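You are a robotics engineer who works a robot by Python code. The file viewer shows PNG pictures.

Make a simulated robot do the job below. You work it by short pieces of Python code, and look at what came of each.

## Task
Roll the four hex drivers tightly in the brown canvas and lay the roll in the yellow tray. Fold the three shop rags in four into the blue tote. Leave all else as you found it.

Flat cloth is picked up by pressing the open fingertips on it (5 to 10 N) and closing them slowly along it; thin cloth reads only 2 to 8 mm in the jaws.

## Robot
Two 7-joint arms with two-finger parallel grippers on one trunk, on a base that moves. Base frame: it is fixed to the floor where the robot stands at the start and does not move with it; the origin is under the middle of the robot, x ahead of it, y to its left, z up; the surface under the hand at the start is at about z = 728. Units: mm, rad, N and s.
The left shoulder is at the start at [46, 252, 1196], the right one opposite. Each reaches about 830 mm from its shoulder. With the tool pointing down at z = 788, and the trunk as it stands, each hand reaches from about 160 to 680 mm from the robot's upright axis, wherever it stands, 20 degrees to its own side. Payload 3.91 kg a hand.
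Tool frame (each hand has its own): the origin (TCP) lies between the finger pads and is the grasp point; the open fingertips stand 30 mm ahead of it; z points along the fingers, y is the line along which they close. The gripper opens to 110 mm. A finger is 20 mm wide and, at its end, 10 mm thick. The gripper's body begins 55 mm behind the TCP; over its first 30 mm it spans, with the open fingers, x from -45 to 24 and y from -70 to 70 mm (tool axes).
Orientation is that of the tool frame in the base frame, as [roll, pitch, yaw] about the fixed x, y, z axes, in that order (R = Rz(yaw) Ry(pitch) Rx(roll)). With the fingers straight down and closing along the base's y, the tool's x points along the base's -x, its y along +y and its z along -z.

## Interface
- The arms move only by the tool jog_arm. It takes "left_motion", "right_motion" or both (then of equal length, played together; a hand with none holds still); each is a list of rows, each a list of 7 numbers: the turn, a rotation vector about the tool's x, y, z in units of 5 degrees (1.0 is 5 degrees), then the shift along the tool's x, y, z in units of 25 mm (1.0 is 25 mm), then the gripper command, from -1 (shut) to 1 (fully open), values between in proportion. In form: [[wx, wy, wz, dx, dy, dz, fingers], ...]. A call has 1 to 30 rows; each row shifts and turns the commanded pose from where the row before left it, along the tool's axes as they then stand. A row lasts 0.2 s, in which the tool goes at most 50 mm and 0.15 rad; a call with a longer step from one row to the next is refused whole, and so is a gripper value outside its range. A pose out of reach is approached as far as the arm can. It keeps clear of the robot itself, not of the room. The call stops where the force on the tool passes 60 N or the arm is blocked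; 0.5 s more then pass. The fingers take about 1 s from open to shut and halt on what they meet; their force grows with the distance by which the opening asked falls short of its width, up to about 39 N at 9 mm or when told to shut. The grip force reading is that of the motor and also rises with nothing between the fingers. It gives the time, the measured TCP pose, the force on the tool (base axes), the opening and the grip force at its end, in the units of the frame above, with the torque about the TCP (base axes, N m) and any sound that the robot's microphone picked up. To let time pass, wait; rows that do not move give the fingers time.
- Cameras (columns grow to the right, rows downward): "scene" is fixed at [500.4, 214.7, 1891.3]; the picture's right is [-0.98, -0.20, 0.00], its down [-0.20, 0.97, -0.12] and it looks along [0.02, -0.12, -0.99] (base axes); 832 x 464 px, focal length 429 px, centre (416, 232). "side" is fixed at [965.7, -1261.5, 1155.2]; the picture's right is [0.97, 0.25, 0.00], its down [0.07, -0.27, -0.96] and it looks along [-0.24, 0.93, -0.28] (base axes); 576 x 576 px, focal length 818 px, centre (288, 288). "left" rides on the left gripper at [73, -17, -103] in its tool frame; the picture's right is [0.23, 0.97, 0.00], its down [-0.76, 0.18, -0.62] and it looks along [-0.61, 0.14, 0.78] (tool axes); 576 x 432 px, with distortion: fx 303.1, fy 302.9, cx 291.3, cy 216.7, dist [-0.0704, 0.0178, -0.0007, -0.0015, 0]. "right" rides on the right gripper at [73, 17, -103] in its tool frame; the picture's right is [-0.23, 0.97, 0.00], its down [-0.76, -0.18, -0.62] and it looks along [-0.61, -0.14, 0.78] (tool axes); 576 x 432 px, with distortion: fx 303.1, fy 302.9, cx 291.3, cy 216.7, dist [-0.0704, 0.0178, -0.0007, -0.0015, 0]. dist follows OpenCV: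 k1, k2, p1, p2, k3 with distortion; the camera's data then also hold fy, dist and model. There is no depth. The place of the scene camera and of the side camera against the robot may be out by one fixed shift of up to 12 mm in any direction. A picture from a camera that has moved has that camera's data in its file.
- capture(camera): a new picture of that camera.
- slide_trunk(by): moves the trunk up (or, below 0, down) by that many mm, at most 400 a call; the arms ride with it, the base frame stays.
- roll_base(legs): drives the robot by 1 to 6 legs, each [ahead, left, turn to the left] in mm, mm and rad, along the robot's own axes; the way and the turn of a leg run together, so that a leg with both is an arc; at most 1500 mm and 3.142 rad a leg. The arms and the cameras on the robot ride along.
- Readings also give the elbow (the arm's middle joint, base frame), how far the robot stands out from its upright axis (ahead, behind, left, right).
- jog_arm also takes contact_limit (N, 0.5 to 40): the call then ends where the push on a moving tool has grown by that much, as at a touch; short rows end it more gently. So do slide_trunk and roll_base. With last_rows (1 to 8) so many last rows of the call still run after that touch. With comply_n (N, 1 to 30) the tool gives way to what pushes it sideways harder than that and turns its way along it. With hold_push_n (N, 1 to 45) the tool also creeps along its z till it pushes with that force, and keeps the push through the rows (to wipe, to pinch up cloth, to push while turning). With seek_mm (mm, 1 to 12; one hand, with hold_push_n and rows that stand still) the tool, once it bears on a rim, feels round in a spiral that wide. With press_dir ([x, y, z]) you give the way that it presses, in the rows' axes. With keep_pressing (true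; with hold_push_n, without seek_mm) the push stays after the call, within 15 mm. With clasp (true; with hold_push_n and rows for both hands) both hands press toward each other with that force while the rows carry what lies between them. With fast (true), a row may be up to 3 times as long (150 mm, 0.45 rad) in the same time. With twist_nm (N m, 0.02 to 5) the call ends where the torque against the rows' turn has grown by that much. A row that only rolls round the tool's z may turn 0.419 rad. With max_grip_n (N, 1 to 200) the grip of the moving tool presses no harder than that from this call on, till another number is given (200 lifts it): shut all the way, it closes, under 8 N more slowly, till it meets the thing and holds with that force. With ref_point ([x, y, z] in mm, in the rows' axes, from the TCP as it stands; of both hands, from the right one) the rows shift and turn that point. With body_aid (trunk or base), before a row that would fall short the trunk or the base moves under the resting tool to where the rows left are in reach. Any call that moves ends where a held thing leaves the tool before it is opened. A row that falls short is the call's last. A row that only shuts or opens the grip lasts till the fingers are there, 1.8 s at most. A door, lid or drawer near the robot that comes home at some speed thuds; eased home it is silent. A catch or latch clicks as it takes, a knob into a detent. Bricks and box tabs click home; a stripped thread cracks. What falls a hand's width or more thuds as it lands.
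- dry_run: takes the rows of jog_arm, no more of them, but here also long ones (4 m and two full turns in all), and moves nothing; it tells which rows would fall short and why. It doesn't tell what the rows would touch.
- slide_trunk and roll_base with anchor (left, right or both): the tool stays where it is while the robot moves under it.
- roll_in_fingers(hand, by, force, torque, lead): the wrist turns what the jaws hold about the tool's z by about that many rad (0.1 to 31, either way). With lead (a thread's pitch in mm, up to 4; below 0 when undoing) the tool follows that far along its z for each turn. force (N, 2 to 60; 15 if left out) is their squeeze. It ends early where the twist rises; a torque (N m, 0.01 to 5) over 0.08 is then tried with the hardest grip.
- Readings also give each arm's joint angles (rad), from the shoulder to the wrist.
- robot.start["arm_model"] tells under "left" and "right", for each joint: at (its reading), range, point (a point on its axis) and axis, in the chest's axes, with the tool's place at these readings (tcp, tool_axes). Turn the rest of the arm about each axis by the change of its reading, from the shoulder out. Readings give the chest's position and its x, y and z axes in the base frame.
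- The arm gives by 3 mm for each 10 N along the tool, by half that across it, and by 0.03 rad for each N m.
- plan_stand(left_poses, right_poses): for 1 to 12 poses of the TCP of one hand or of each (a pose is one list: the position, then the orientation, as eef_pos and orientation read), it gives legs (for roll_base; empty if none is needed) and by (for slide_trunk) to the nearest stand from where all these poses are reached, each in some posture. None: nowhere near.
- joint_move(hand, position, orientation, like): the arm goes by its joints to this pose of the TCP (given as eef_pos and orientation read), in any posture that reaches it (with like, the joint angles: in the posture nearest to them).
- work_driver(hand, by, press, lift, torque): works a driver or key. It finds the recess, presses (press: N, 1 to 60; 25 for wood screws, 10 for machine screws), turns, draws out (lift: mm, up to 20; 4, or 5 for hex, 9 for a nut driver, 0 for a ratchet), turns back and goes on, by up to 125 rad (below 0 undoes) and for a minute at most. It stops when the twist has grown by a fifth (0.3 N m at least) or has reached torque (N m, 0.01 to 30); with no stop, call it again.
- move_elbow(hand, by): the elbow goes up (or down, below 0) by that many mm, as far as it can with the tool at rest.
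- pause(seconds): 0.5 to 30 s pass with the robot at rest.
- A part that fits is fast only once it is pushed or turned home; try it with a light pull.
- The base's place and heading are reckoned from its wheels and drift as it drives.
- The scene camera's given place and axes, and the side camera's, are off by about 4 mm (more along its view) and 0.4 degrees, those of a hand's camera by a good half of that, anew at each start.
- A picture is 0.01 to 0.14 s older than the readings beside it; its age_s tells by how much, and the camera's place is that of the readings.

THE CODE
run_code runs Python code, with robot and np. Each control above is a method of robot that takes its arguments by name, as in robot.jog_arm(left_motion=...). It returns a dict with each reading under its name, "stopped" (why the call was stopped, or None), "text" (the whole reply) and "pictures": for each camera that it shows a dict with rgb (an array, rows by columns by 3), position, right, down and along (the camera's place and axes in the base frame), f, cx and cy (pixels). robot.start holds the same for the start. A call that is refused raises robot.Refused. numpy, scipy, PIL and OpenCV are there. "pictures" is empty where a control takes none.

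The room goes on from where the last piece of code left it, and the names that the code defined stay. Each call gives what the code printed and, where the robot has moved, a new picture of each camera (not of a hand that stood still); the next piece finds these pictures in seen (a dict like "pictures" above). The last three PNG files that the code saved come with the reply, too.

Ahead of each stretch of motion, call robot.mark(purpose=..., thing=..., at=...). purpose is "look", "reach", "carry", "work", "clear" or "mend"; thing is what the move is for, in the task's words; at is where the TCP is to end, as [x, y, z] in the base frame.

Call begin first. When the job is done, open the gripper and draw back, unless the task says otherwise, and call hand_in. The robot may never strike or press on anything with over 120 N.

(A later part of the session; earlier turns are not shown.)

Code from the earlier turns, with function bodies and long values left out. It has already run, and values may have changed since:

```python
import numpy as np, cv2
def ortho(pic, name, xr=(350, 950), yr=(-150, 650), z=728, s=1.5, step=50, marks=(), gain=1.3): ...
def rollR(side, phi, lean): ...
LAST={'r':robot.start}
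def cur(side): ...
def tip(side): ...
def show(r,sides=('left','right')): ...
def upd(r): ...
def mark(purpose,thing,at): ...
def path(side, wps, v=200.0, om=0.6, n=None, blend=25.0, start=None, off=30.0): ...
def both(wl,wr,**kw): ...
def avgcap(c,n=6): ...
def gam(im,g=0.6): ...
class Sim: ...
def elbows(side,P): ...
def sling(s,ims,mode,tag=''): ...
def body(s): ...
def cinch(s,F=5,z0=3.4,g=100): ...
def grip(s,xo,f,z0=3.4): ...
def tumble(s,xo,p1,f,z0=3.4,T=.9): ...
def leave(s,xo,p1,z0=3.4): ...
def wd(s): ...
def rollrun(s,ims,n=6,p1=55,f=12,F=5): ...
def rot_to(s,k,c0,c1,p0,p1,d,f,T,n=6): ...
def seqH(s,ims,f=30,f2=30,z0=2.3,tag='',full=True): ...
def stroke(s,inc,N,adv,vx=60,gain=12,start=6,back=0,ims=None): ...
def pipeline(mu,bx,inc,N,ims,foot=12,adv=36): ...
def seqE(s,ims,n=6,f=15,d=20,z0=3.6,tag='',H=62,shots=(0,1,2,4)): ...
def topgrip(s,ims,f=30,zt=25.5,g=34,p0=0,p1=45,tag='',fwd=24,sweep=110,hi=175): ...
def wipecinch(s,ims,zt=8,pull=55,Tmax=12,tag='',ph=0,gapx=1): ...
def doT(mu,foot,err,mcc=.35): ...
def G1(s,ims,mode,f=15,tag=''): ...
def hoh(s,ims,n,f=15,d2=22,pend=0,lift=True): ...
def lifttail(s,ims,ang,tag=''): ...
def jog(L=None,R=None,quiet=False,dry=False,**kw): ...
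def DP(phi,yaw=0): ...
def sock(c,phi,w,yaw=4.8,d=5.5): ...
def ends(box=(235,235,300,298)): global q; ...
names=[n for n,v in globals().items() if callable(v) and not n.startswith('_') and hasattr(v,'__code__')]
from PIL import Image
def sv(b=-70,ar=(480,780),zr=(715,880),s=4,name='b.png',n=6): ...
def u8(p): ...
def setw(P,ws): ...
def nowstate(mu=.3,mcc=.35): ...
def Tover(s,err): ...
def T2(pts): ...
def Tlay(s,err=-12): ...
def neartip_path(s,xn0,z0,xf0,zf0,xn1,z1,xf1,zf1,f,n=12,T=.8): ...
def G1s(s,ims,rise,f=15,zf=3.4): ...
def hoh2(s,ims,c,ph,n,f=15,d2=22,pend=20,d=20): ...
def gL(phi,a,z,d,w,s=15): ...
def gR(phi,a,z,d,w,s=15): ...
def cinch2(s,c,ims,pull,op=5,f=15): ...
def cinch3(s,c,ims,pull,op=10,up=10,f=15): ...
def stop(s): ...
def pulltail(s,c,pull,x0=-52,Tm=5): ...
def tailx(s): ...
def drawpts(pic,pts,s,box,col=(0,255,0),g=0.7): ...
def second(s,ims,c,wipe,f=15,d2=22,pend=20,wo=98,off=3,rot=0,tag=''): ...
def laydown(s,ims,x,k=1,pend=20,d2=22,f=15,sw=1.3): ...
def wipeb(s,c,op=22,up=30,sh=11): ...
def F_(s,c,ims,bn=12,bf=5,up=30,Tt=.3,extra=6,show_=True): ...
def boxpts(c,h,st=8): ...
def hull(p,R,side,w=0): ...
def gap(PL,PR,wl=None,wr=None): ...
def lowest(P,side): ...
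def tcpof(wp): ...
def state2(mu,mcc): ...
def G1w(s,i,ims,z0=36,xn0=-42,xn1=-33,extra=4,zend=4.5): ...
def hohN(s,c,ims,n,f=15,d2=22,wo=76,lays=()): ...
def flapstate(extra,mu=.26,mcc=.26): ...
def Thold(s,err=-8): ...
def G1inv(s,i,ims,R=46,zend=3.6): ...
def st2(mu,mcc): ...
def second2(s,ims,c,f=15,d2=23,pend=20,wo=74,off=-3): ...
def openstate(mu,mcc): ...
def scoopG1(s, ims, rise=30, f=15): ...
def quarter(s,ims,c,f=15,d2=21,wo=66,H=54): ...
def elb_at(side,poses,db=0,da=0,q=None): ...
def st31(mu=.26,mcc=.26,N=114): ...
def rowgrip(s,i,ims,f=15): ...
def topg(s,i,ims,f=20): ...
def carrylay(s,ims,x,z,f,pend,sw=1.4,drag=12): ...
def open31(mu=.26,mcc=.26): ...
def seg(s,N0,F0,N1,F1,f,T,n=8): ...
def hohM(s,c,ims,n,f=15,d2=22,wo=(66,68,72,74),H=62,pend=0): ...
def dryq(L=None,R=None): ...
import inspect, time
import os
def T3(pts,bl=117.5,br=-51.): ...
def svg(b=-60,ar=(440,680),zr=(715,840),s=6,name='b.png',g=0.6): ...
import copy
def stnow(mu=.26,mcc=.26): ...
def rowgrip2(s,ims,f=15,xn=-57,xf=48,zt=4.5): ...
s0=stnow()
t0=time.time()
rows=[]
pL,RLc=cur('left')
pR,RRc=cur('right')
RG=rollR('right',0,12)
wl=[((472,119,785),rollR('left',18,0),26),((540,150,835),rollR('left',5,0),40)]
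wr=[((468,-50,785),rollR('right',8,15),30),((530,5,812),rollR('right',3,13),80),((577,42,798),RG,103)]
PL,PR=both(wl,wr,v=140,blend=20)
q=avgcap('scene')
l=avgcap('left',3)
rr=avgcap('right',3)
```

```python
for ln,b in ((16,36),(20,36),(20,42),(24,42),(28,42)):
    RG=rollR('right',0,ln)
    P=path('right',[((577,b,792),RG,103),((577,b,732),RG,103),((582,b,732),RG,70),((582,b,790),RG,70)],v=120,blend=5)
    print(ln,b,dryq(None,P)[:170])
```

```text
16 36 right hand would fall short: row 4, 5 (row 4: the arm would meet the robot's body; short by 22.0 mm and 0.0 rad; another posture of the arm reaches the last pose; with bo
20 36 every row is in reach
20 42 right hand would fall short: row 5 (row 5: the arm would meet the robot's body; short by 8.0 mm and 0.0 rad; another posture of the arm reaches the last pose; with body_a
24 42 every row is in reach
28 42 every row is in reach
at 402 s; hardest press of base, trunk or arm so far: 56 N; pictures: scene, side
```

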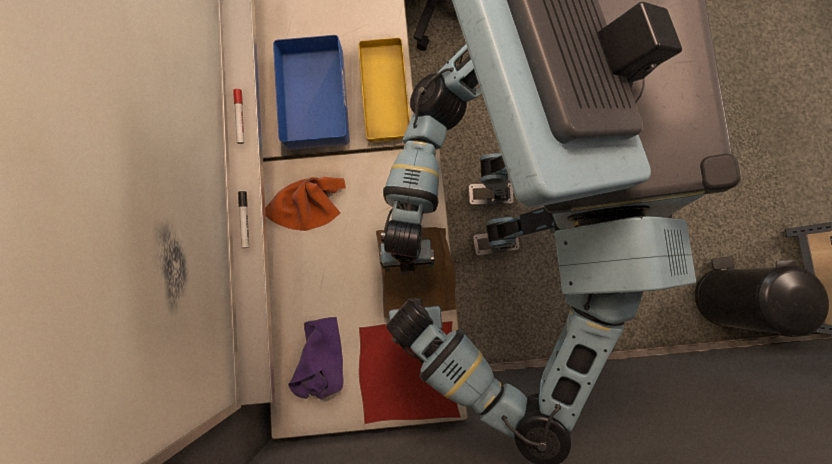

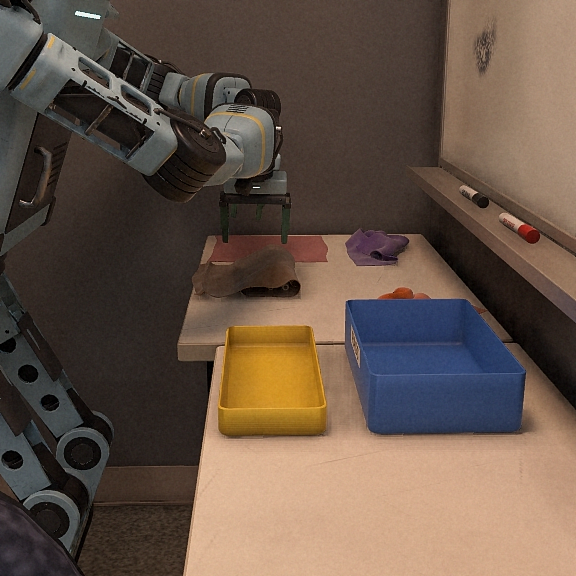

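```python
RG=rollR('right',0,24)
mark('reach','roll of brown canvas',(577,30,760))
P=path('right',[((577,42,790),RG,104),((577,42,755),RG,104)],v=90,blend=8)
txt=dryq(None,P);print(txt)
if txt.startswith('every'):
    r=jog(R=setw(P,104),quiet=True)
    P=path('right',[((577,42,732.8),RG,104)],v=40)
    r=jog(R=setw(P,104),contact_limit=6)
svg()
l=avgcap('left',3);rr=avgcap('right',3)
Image.fromarray(np.hstack([gam(l['rgb'],.7),gam(rr['rgb'],.7)])).resize((1728,648),Image.LANCZOS).save('c.png')
```

```text
every row is in reach
t 405.0 stopped: None
  right tip [577.   41.7 732.7] z [ 0.01  0.41 -0.91] w 104.3 gf 0.0 F [-0.3  0.5  0.7] elb [ 437. -321.  976.] q [ 1.12 -0.28 -1.27  0.97  0.83 -1.12 -0.46]
at 405 s; hardest press of base, trunk or arm so far: 56 N; pictures: scene, right, side, b.png, c.png
```

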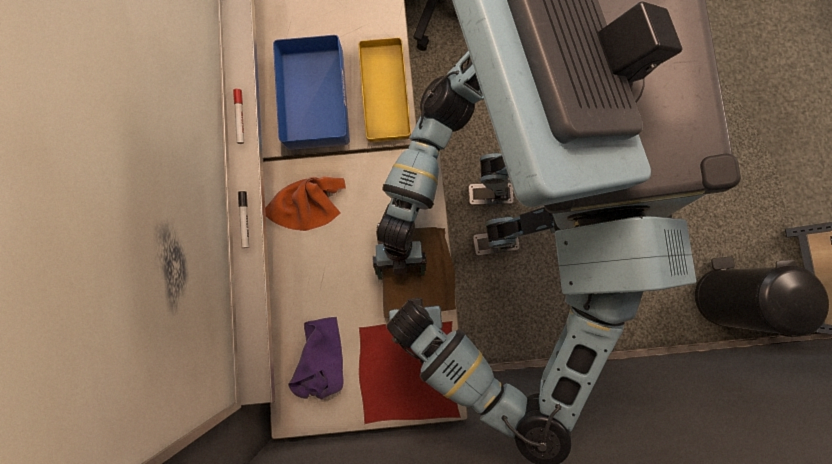

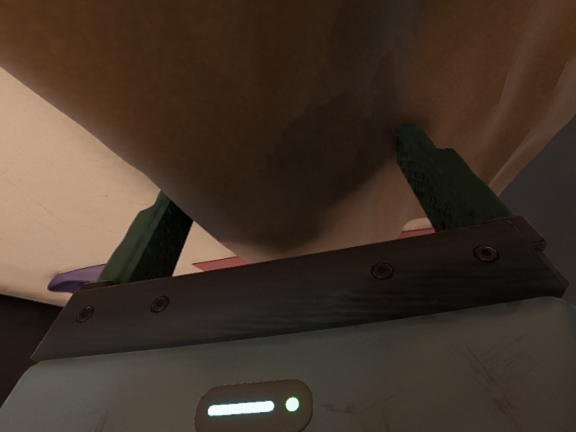

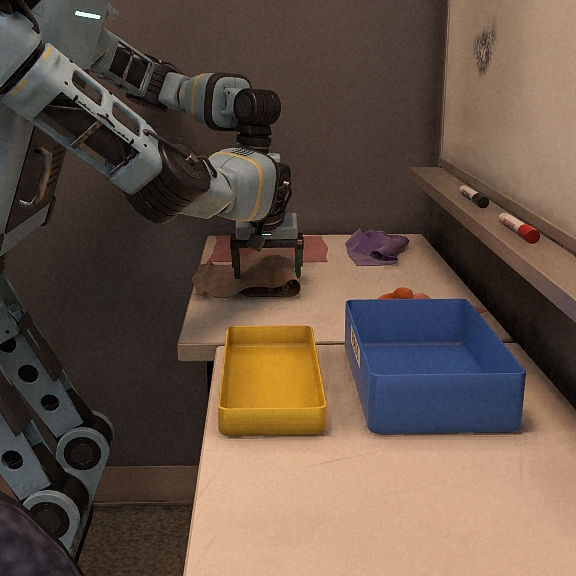

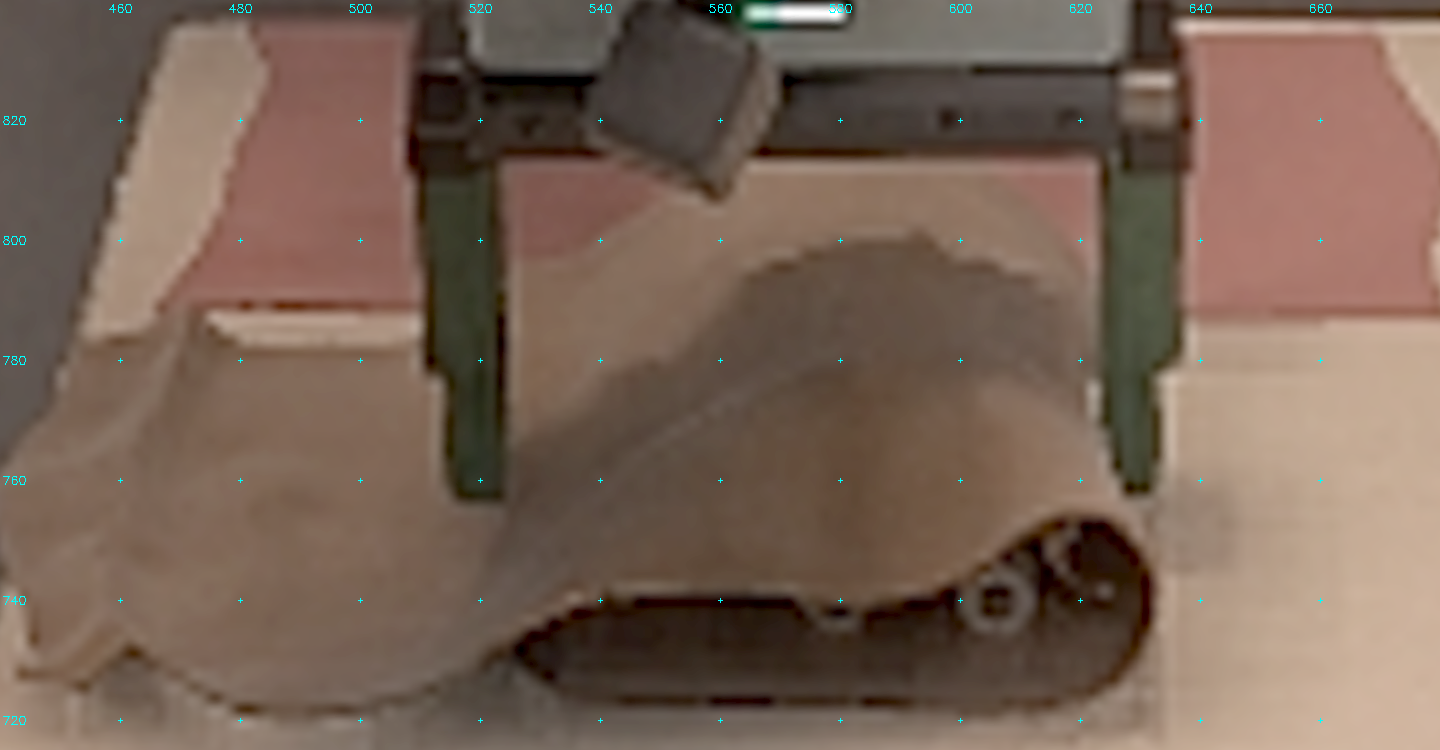

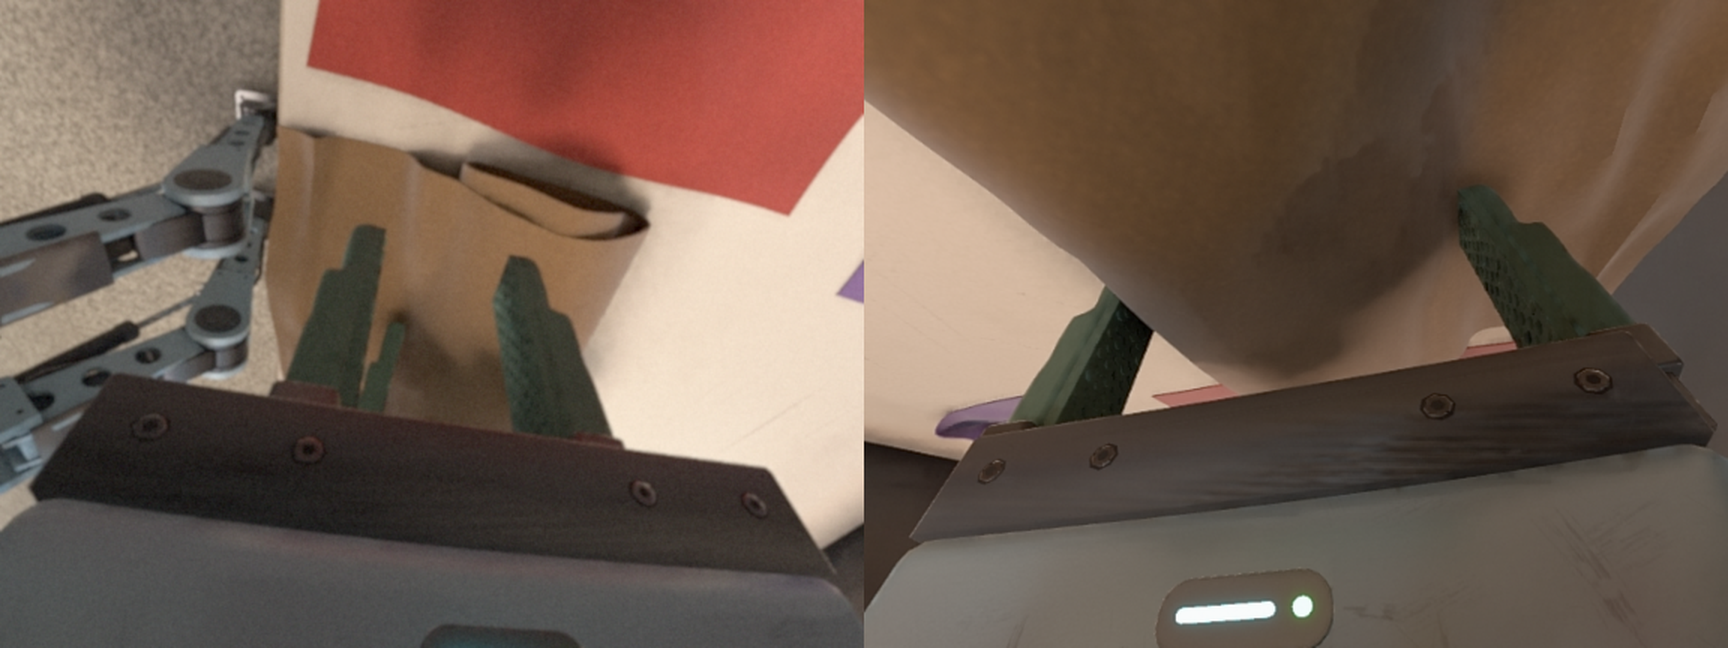

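```python
RPn=rollR('left',0,8)
P=path('left',[((500,95,790),RPn,0),((481,66,758),RPn,0),((480,64,740),RPn,0)],v=130,blend=15)
pR,_=cur('right');print(gap(P,[(pR,RG,104)]*len(P)),elbows('left',P)[:,1].round());txt=dryq(P,None);print(txt)
```

```text
[76. 61. 46. 29.  8.  3.  1.] [354. 356. 357. 355. 348. 342. 339.]
every row is in reach
at 405 s; hardest press of base, trunk or arm so far: 56 N; pictures: scene, side
```

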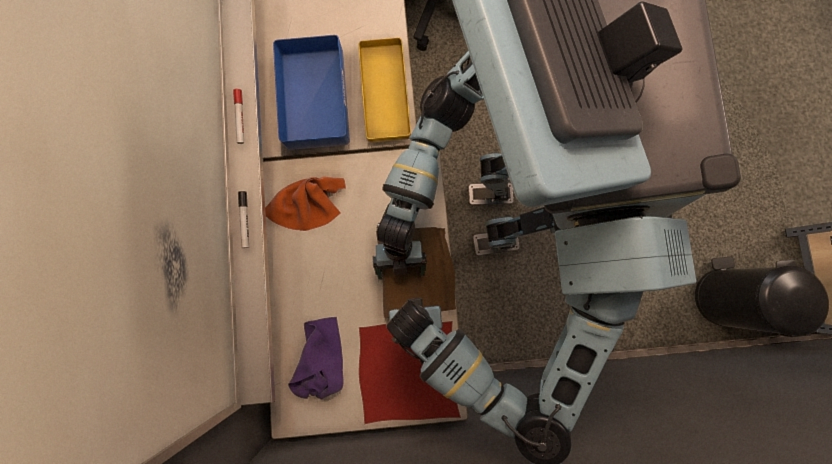

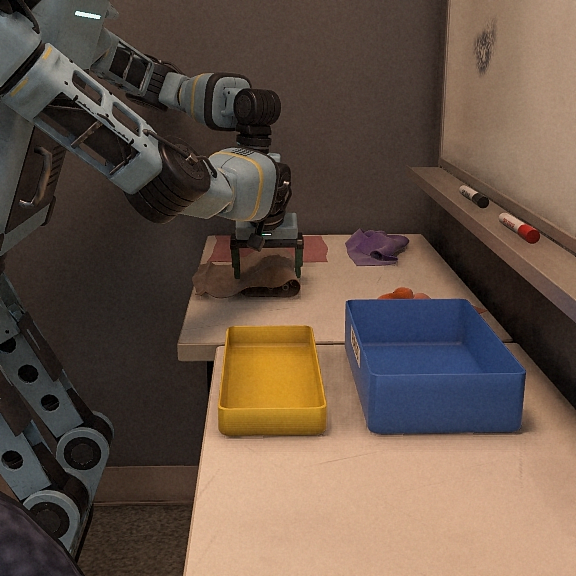

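```python
for a,b,ph,ln in ((480,70,0,15),(480,75,0,15),(478,66,0,22),(478,70,-15,10),(478,62,-25,10),(478,80,0,10),(478,72,10,20),(478,66,10,26)):
    Rp_=rollR('left',ph,ln);P=path('left',[((505,110,790),Rp_,0),((a,b+3,758),Rp_,0),((a,b,734),Rp_,0)],v=130,blend=15)
    print(a,b,ph,ln,gap(P,[(pR,RG,104)]*len(P)).min(),elbows('left',P)[:,1].round())
```

```text
480 70 0 15 1.0 [357. 364. 369. 366. 360. 354. 351.]
480 75 0 15 6.0 [356. 363. 369. 367. 362. 356. 353.]
478 66 0 22 8.0 [357. 364. 370. 375. 372. 367. 361. 357.]
478 70 -15 10 11.0 [357. 366. 373. 377. 374. 367. 360. 356.]
478 62 -25 10 28.0 [357. 366. 372. 378. 381. 382. 376. 368. 360. 356.]
478 80 0 10 4.0 [355. 360. 364. 362. 357. 352. 349.]
478 72 10 20 12.0 [355. 358. 361. 359. 355. 349. 345.]
478 66 10 26 15.0 [355. 360. 363. 365. 363. 359. 352. 348.]
at 405 s; hardest press of base, trunk or arm so far: 56 N; pictures: none, as the robot has not moved
```

```python
for a,b,ph,ln in ((478,92,10,10),(478,96,10,8),(478,88,15,14),(478,100,10,4),(478,84,15,18)):
    Rp_=rollR('left',ph,ln);P=path('left',[((500,b+22,790),Rp_,0),((a,b+3,758),Rp_,0),((a,b,734),Rp_,0)],v=130,blend=15)
    print(a,b,ph,ln,gap(P,[(pR,RG,104)]*len(P)).min(),elbows('left',P)[:,1].round())
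```

```text
478 92 10 10 16.0 [353. 354. 354. 351. 345. 341.]
478 96 10 8 17.0 [353. 353. 353. 349. 344. 340.]
478 88 15 14 18.0 [352. 352. 351. 349. 346. 341. 337.]
478 100 10 4 14.0 [352. 351. 349. 345. 340. 336.]
478 84 15 18 21.0 [353. 354. 354. 352. 349. 344. 340.]
at 405 s; hardest press of base, trunk or arm so far: 56 N; pictures: none, as the robot has not moved
```

```python
RPn=rollR('left',15,18)
mark('reach','brown canvas',(486,95,762))
P=path('left',[((500,108,790),RPn,0),((479,88,758),RPn,0),((479,86,743),RPn,0)],v=130,blend=15)
txt=dryq(P,None);print(txt);assert txt.startswith('every')
r=jog(L=P,quiet=True)
P=path('left',[((479,86,732),RPn,0)],v=25)
r=jog(L=P,contact_limit=3)
mark('work','roll of brown canvas',(584,30,760))
pR,RGc=cur('right')
rows=[(pR+np.array([da,0,0]),RGc,w) for da,w in ((1.5,99),(3,94),(4.5,89),(6,84),(7,80),(7.5,76))]
r=jog(R=rows,max_grip_n=20)
svg()
l=avgcap('left',3);rr=avgcap('right',3)
Image.fromarray(np.hstack([gam(l['rgb'],.7),gam(rr['rgb'],.7)])).resize((1728,648),Image.LANCZOS).save('c.png');show(r)
```

```text
every row is in reach
t 408.4 stopped: stopped in row 4 (left hand): the force on the tool changed by as much as was asked; the commanded pose now lies on the row's line, as far along as the tool got
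  left tip [479.5  86.4 737.9] z [-0.24 -0.31 -0.92] w 0.0 gf 30.2 F [0.1 1.  0.4] elb [ 310.  343. 1040.] q [ 0.83  1.07 -1.04  1.91  1.38 -1.27 -0.86]
t 410.5 stopped: None
  right tip [584.2  41.  733.3] z [ 0.    0.41 -0.91] w 75.9 gf 1.2 F [-1.4  0.5  0.4] elb [ 445. -320.  986.] q [ 1.16 -0.28 -1.31  0.93  0.9  -1.09 -0.46]
t 410.5 stopped: None
  left tip [479.7  86.5 737.9] z [-0.24 -0.31 -0.92] w 0.0 gf 29.8 F [0.2 0.7 1. ] elb [ 310.  343. 1041.] q [ 0.83  1.07 -1.04  1.91  1.38 -1.27 -0.86]
  right tip [584.2  41.  733.3] z [ 0.    0.41 -0.91] w 75.9 gf 1.2 F [-1.4  0.5  0.4] elb [ 445. -320.  986.] q [ 1.16 -0.28 -1.31  0.93  0.9  -1.09 -0.46]
at 411 s; hardest press of base, trunk or arm so far: 56 N; pictures: scene, right, left, side, b.png, c.png
```

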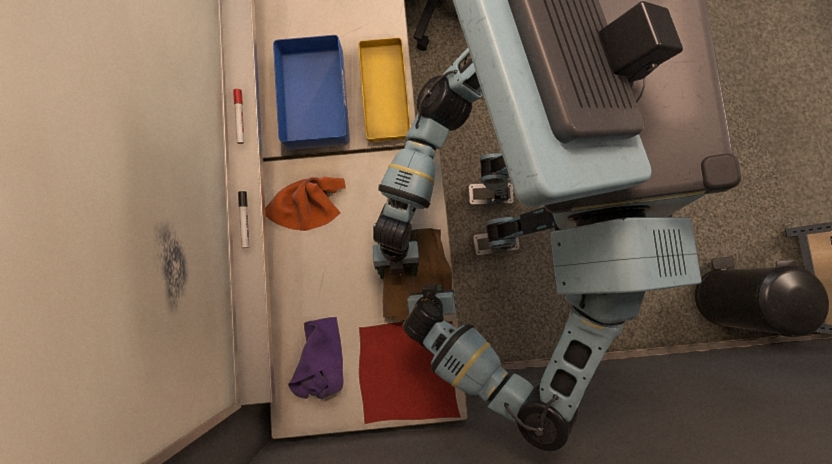

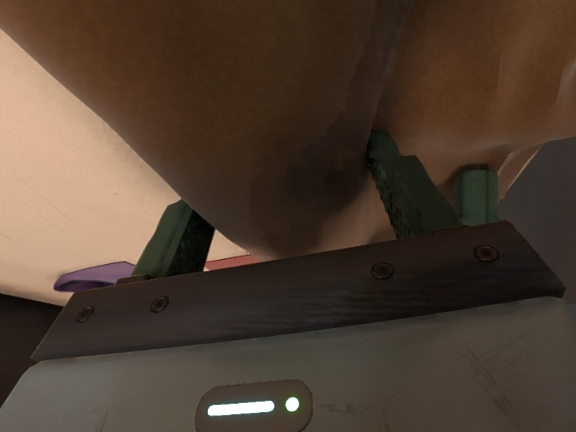

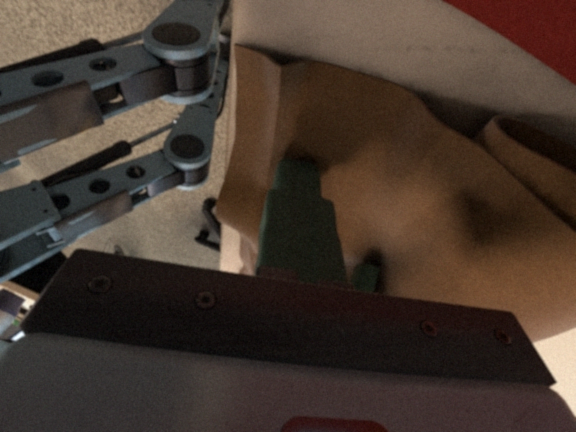

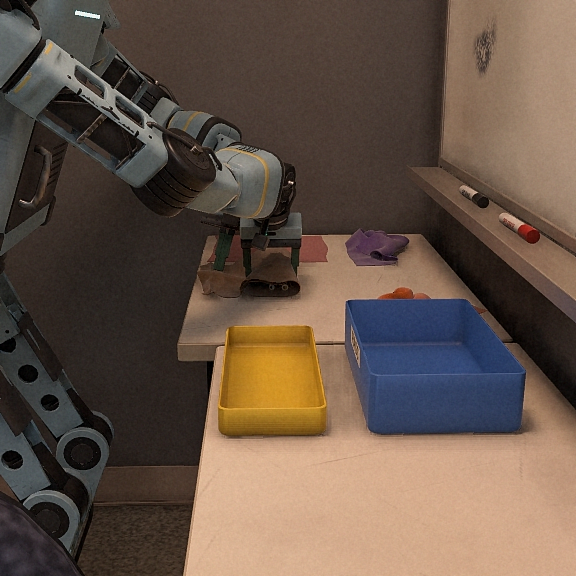

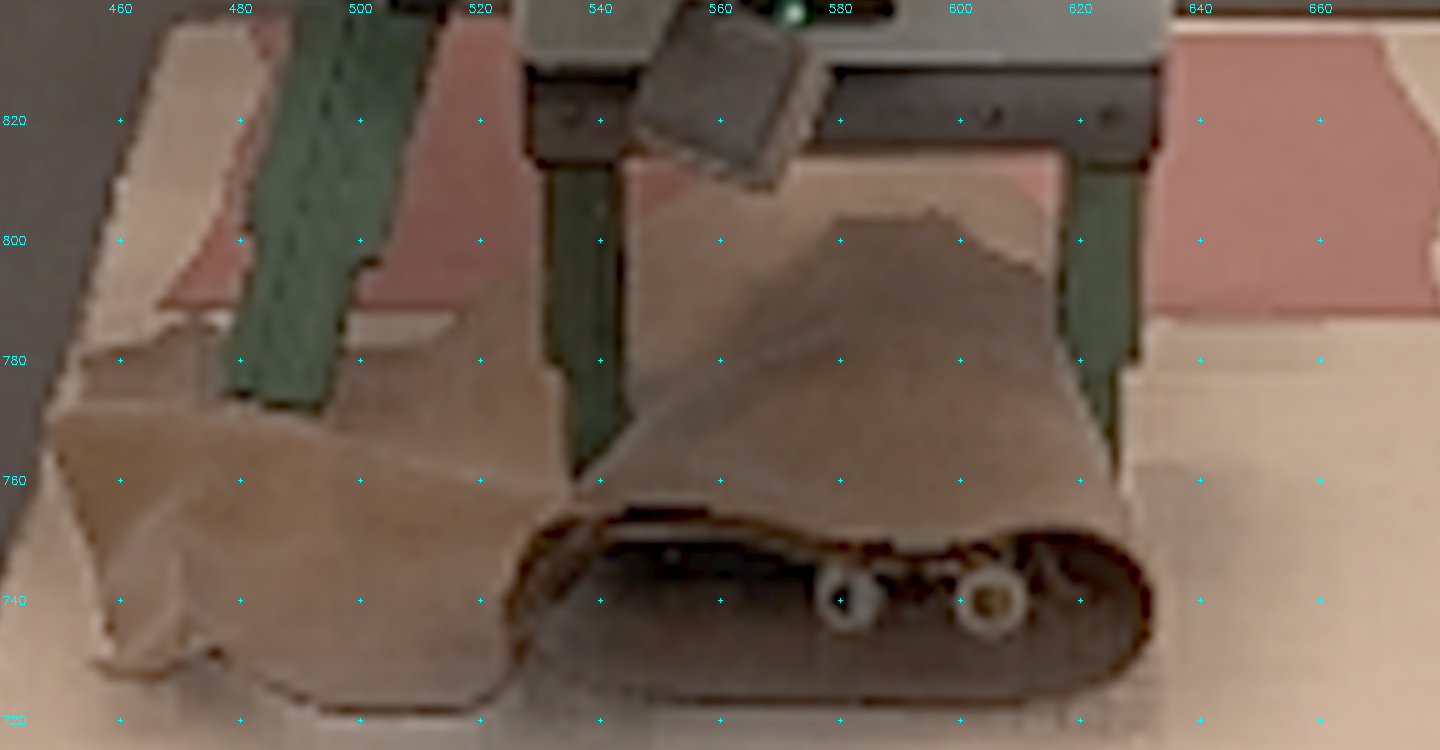

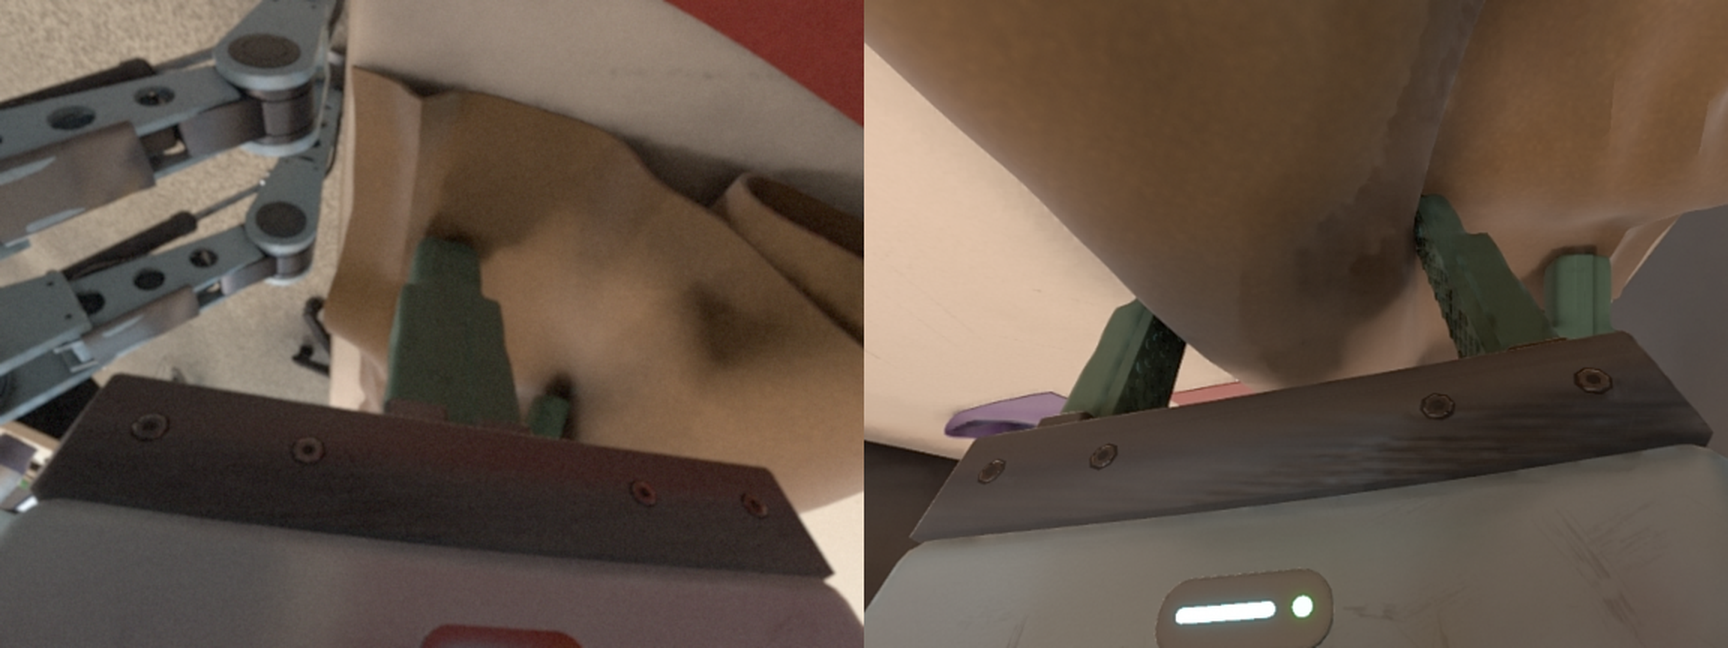

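```python
pR,RGc=cur('right')
r=jog(R=[(pR,RGc,72),(pR,RGc,0),(pR,RGc,0)],max_grip_n=20)
svg()
l=avgcap('left',3);rr=avgcap('right',3)
Image.fromarray(np.hstack([gam(l['rgb'],.7),gam(rr['rgb'],.7)])).resize((1728,648),Image.LANCZOS).save('c.png');show(r)
```

```text
t 411.9 stopped: None
  right tip [584.5  41.8 734.2] z [ 0.01  0.41 -0.91] w 70.5 gf 17.7 F [-1.   0.1  3. ] elb [ 445. -320.  986.] q [ 1.16 -0.28 -1.31  0.94  0.89 -1.09 -0.46]
t 411.9 stopped: None
  left tip [479.5  86.4 737.9] z [-0.24 -0.31 -0.92] w 0.0 gf 30.5 F [0.6 0.7 0.4] elb [ 310.  343. 1041.] q [ 0.83  1.07 -1.04  1.91  1.38 -1.27 -0.86]
  right tip [584.5  41.8 734.2] z [ 0.01  0.41 -0.91] w 70.5 gf 17.7 F [-1.   0.1  3. ] elb [ 445. -320.  986.] q [ 1.16 -0.28 -1.31  0.94  0.89 -1.09 -0.46]
at 412 s; hardest press of base, trunk or arm so far: 56 N; pictures: scene, right, side, b.png, c.png
```

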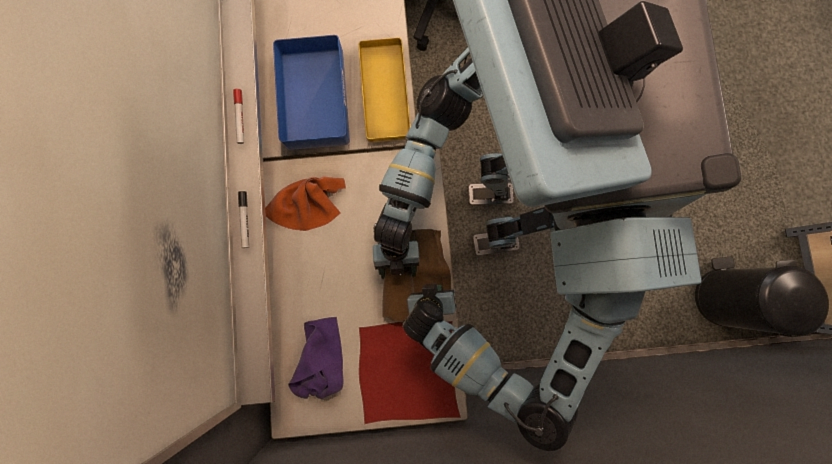

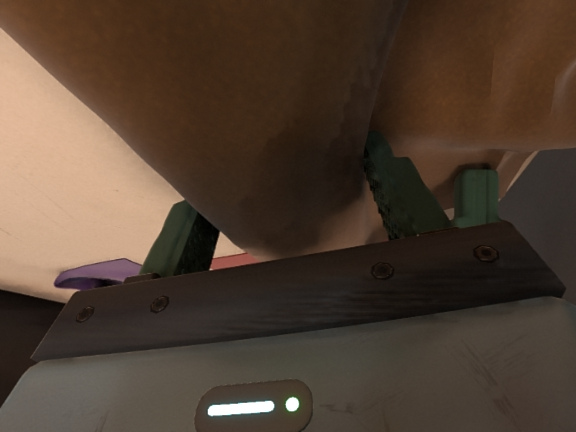

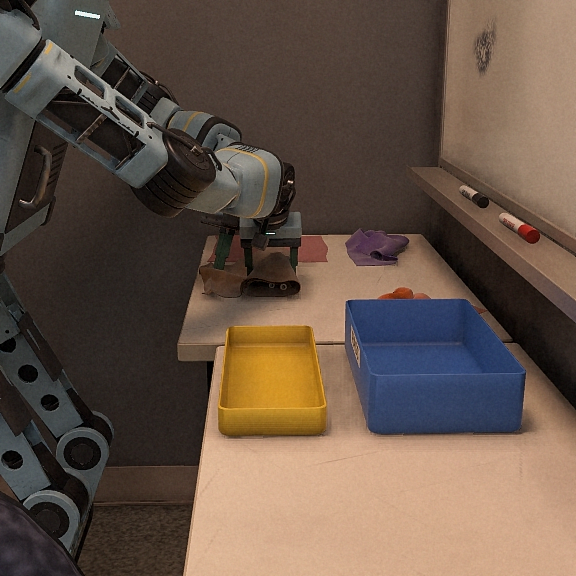

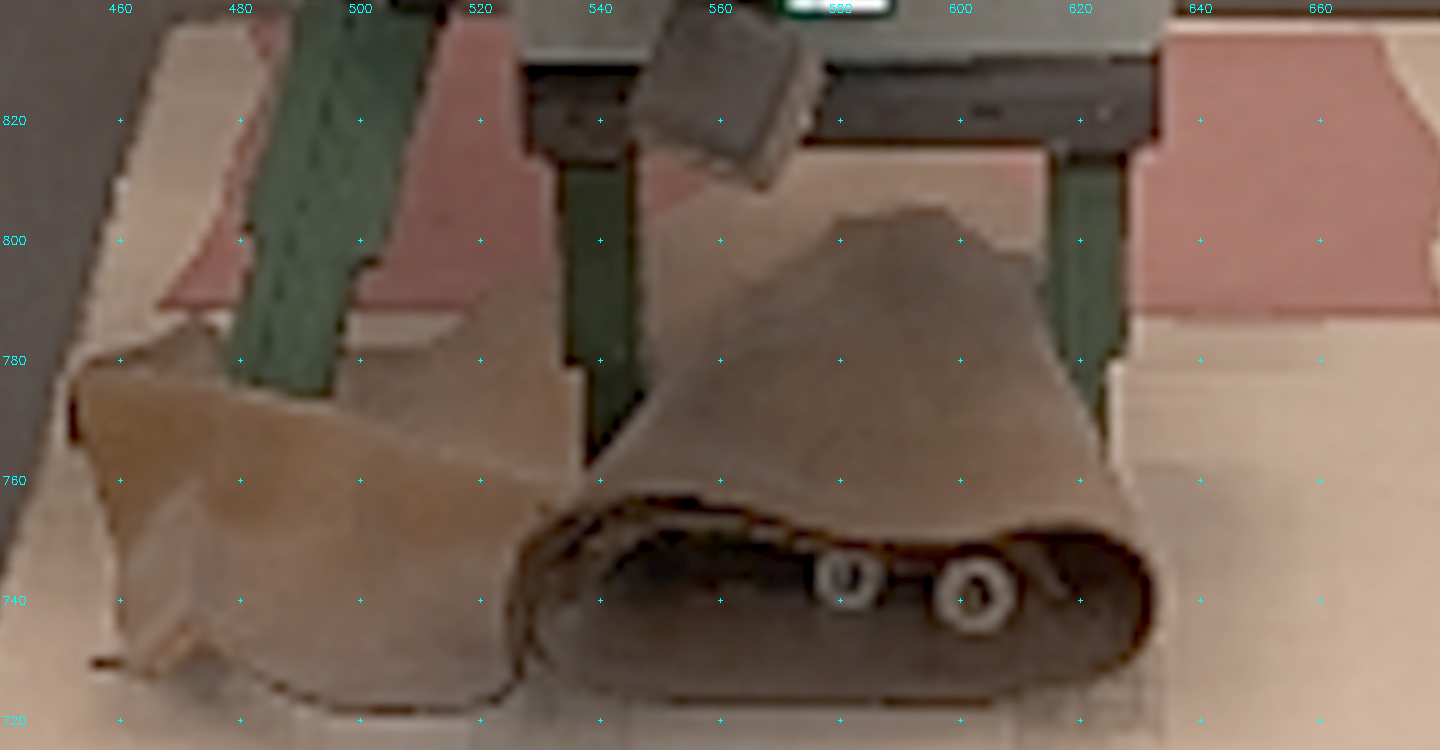

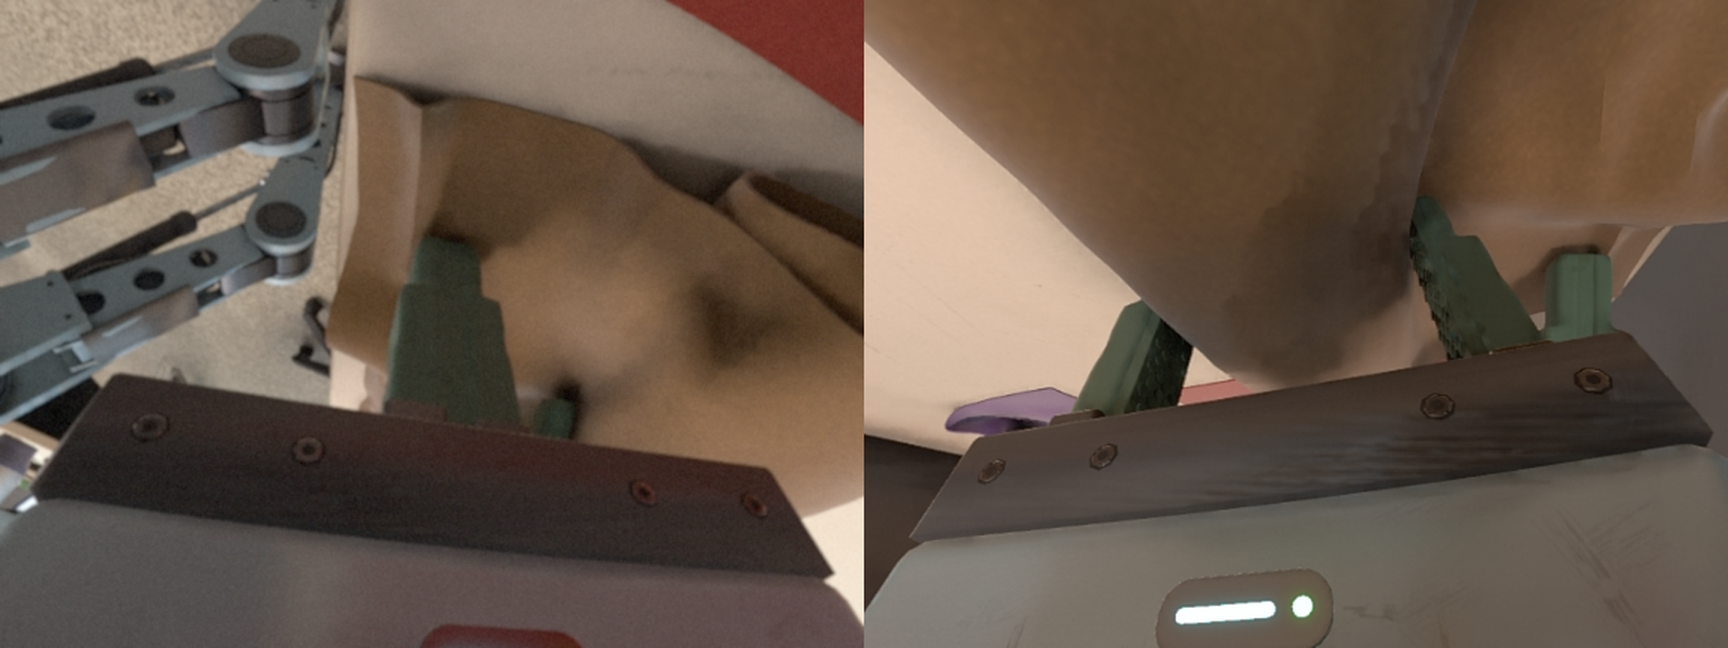

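```python
mark('carry','roll of brown canvas',(584,15,830))
pR,RGc=cur('right');tR=tip('right')
wl=[((482,92,762),RPn,0),((520,150,815),rollR('left',10,6),0)]
wr=[(tR+np.array([0,0,12.]),RGc,0),(tR+np.array([0,-4,32.]),RGc,0),(tR+np.array([0,-14,70.]),RGc,0)]
n=10
PL=path('left',wl,n=6,blend=10);PL+= [PL[-1]]*(n+1-6)
PR=[(pR,RGc,0)]+path('right',wr,n=n,blend=5)
print(gap(PL,PR,wr=71),elbows('left',PL)[:,1].round());txt=dryq(PL,PR);print(txt);assert txt.startswith('every')
r=jog(L=PL,R=PR)
svg(zr=(715,900),ar=(440,700),s=5)
l=avgcap('left',3);rr=avgcap('right',3)
Image.fromarray(np.hstack([gam(l['rgb'],.7),gam(rr['rgb'],.7)])).resize((1728,648),Image.LANCZOS).save('c.png')
```

```text
[25. 34. 45. 58. 71. 76. 76. 76. 78. 79. 81.] [346. 351. 354. 356. 359. 359. 359. 359. 359. 359. 359.]
every row is in reach
t 414.3 stopped: stopped in row 9 (right hand): the held thing left the tool; the commanded pose is now the measured one
  left tip [519.8 150.2 814.7] z [-0.17 -0.11 -0.98] w 0.0 gf 30.2 F [ 0.5  0.6 -0.3] elb [ 316.  360. 1083.] q [ 0.98  1.17 -0.98  2.    1.35 -1.49 -0.84]
  right tip [585.3  31.1 789.6] z [ 0.    0.41 -0.91] w 26.5 gf 0.1 F [-0.4  0.5  0.3] elb [ 461. -342.  993.] q [ 1.21 -0.21 -1.28  1.15  0.9  -1.23 -0.36]
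at 415 s; hardest press of base, trunk or arm so far: 56 N; pictures: scene, right, left, side, b.png, c.png
```

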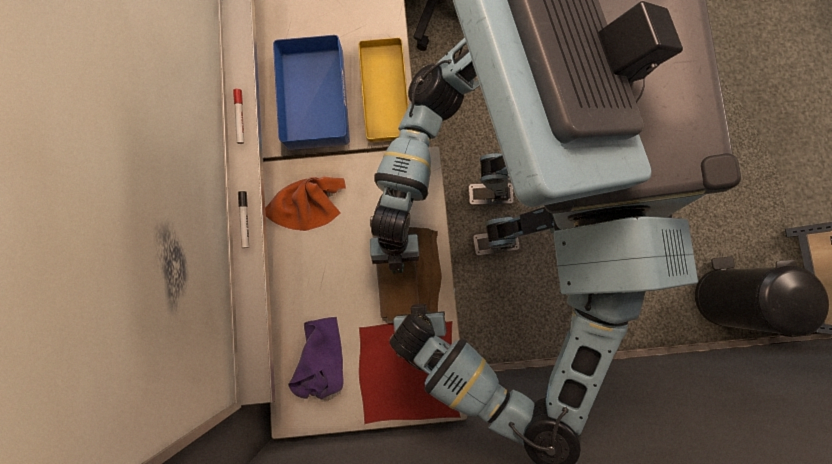

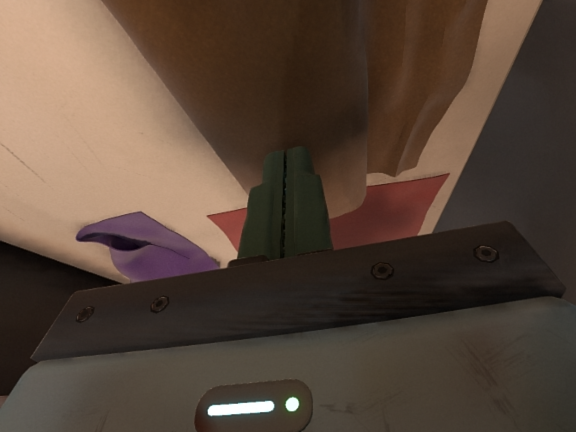

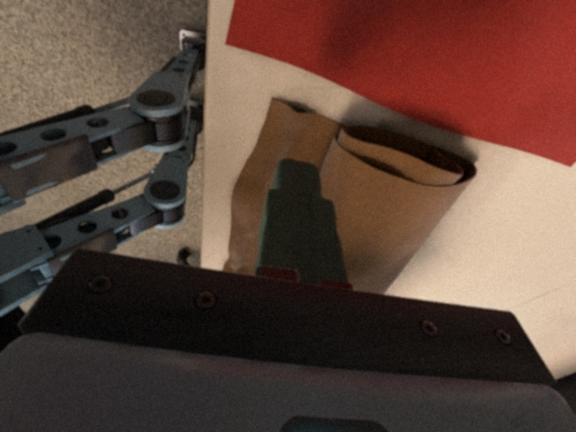

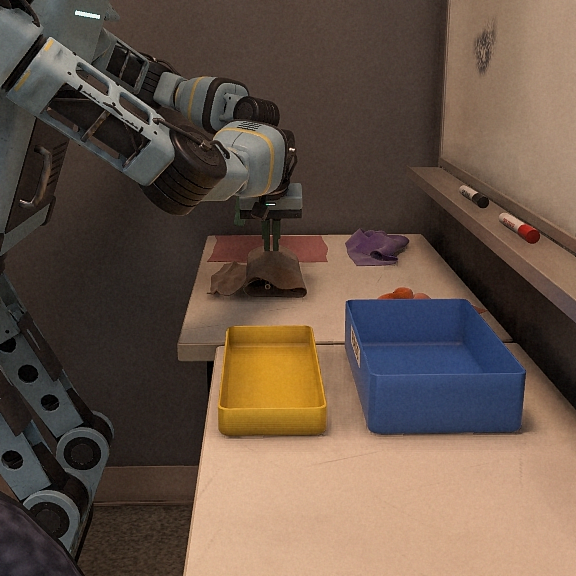

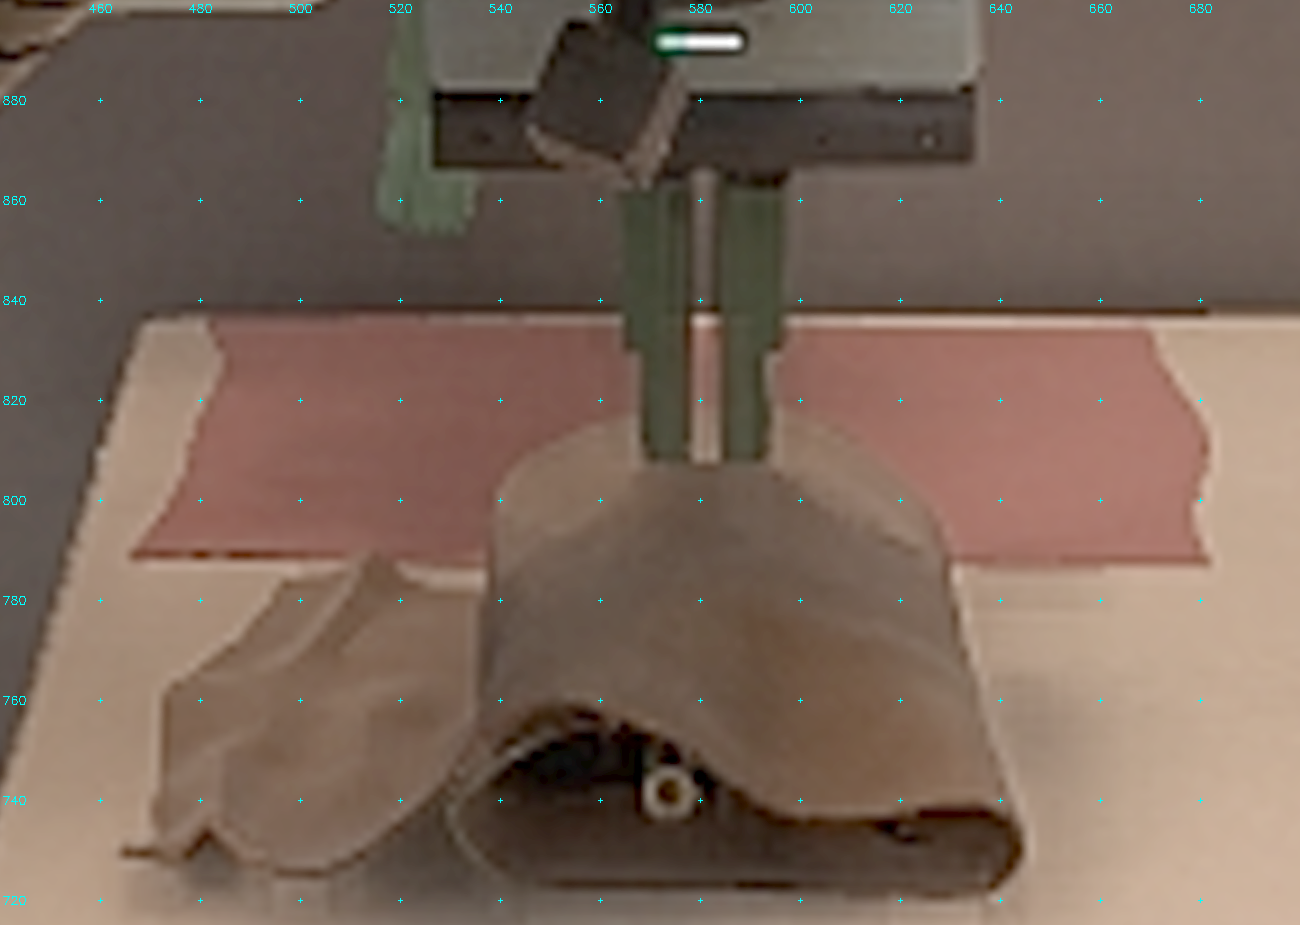

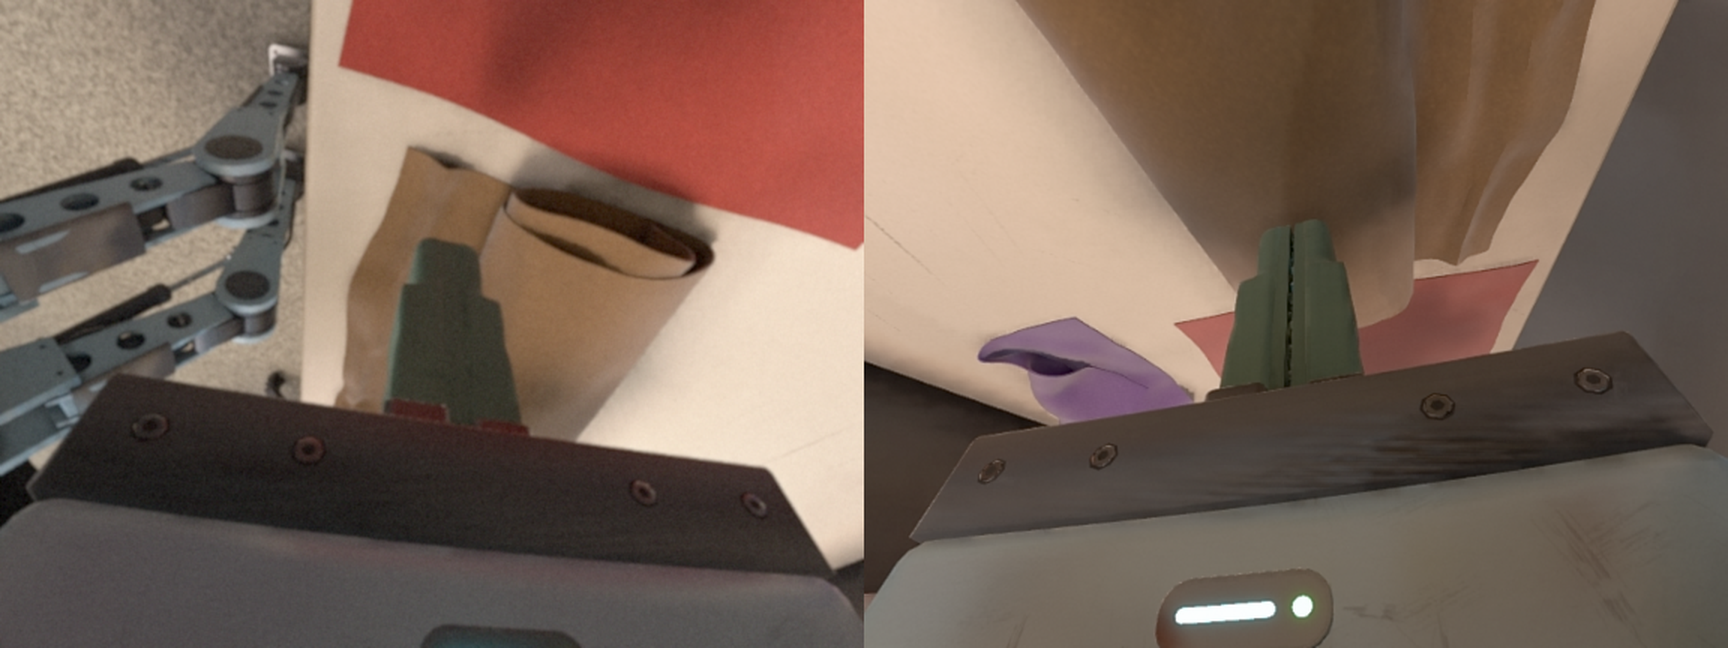

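```python
r=upd(robot.pause(seconds=0.5)) if False else LAST['r']
l=avgcap('left',4);l['rgb']=gam(l['rgb'],.7)
ortho(l,'a.png',xr=(430,680),yr=(0,190),z=735,s=3.5,step=10,gain=1)
q=avgcap('scene',10);q['rgb']=gam(q['rgb'],0.7);_=ortho(q,'c.png',xr=(430,680),yr=(-110,190),z=735,s=3.5,step=20,gain=1)
A=np.array(Image.open('a.png'));B=np.array(Image.open('c.png'));Image.fromarray(np.hstack([A,B])).save('a.png');os.remove('c.png')
print(names if 'names' in globals() else None)
st=robot.start['pictures']['scene'];Image.fromarray(st['rgb'][200:440,250:480]).resize((920,960),Image.LANCZOS).save('b.png')
```

```text
['crop', 'ray', 'onz', 'proj', 'tri', 'ortho', 'T2B', 'B2T', 'tpic', 'least_squares', 'ori', 'Rof', 'Rx', 'Ry', 'Rz', 'bp', 'fk', 'ik', 'chest_at', 'rollR', 'scan', 'o', 'cur', 'tip', 'chest', 'show', 'upd', 'mark', 'g2c', 'rows_from', 'path', 'jog', 'both', 'hold', 'cap', 'toolcam', 'applycorr', 'fix', 'predict', 'gp', 'pinch_rows', 'hz', 'hands', 'sidez', 'gt', 'avgcap', 'gam', 'sheet', 'hp', 'Sim_wind', 'low', 's31', 'single', 'bundle', 'pose', 'hmin', 'G', 'run2', 'runner', 's31b', 's22', 'perim', 'jogs', 'look', 'swivel', 'elbows', 'tuck', 'safe', 'onb', 'orthob', 'dry', 'two', 'ontip', 'tcp', 'two2', 'squeeze', 'dims', 'lay', 'seqN', 's31f', 'neartip', 'plough', 's22T', 'seqM', 's22f', 'invol', 'toQ', 'sling', 'fartip', 'body', 'cinch', 'grip', 'tumble', 'leave', 'wd', 'rollrun', 'rot_to', 'seqH', 'stroke', 'pipeline', 'seqE', 'topgrip', 'wipecinch', 'doT', 'G1', 'hoh', 'lifttail', 'DP', 'sock', 'ends']
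at 415 s; hardest press of base, trunk or arm so far: 56 N; pictures: a.png, b.png
```

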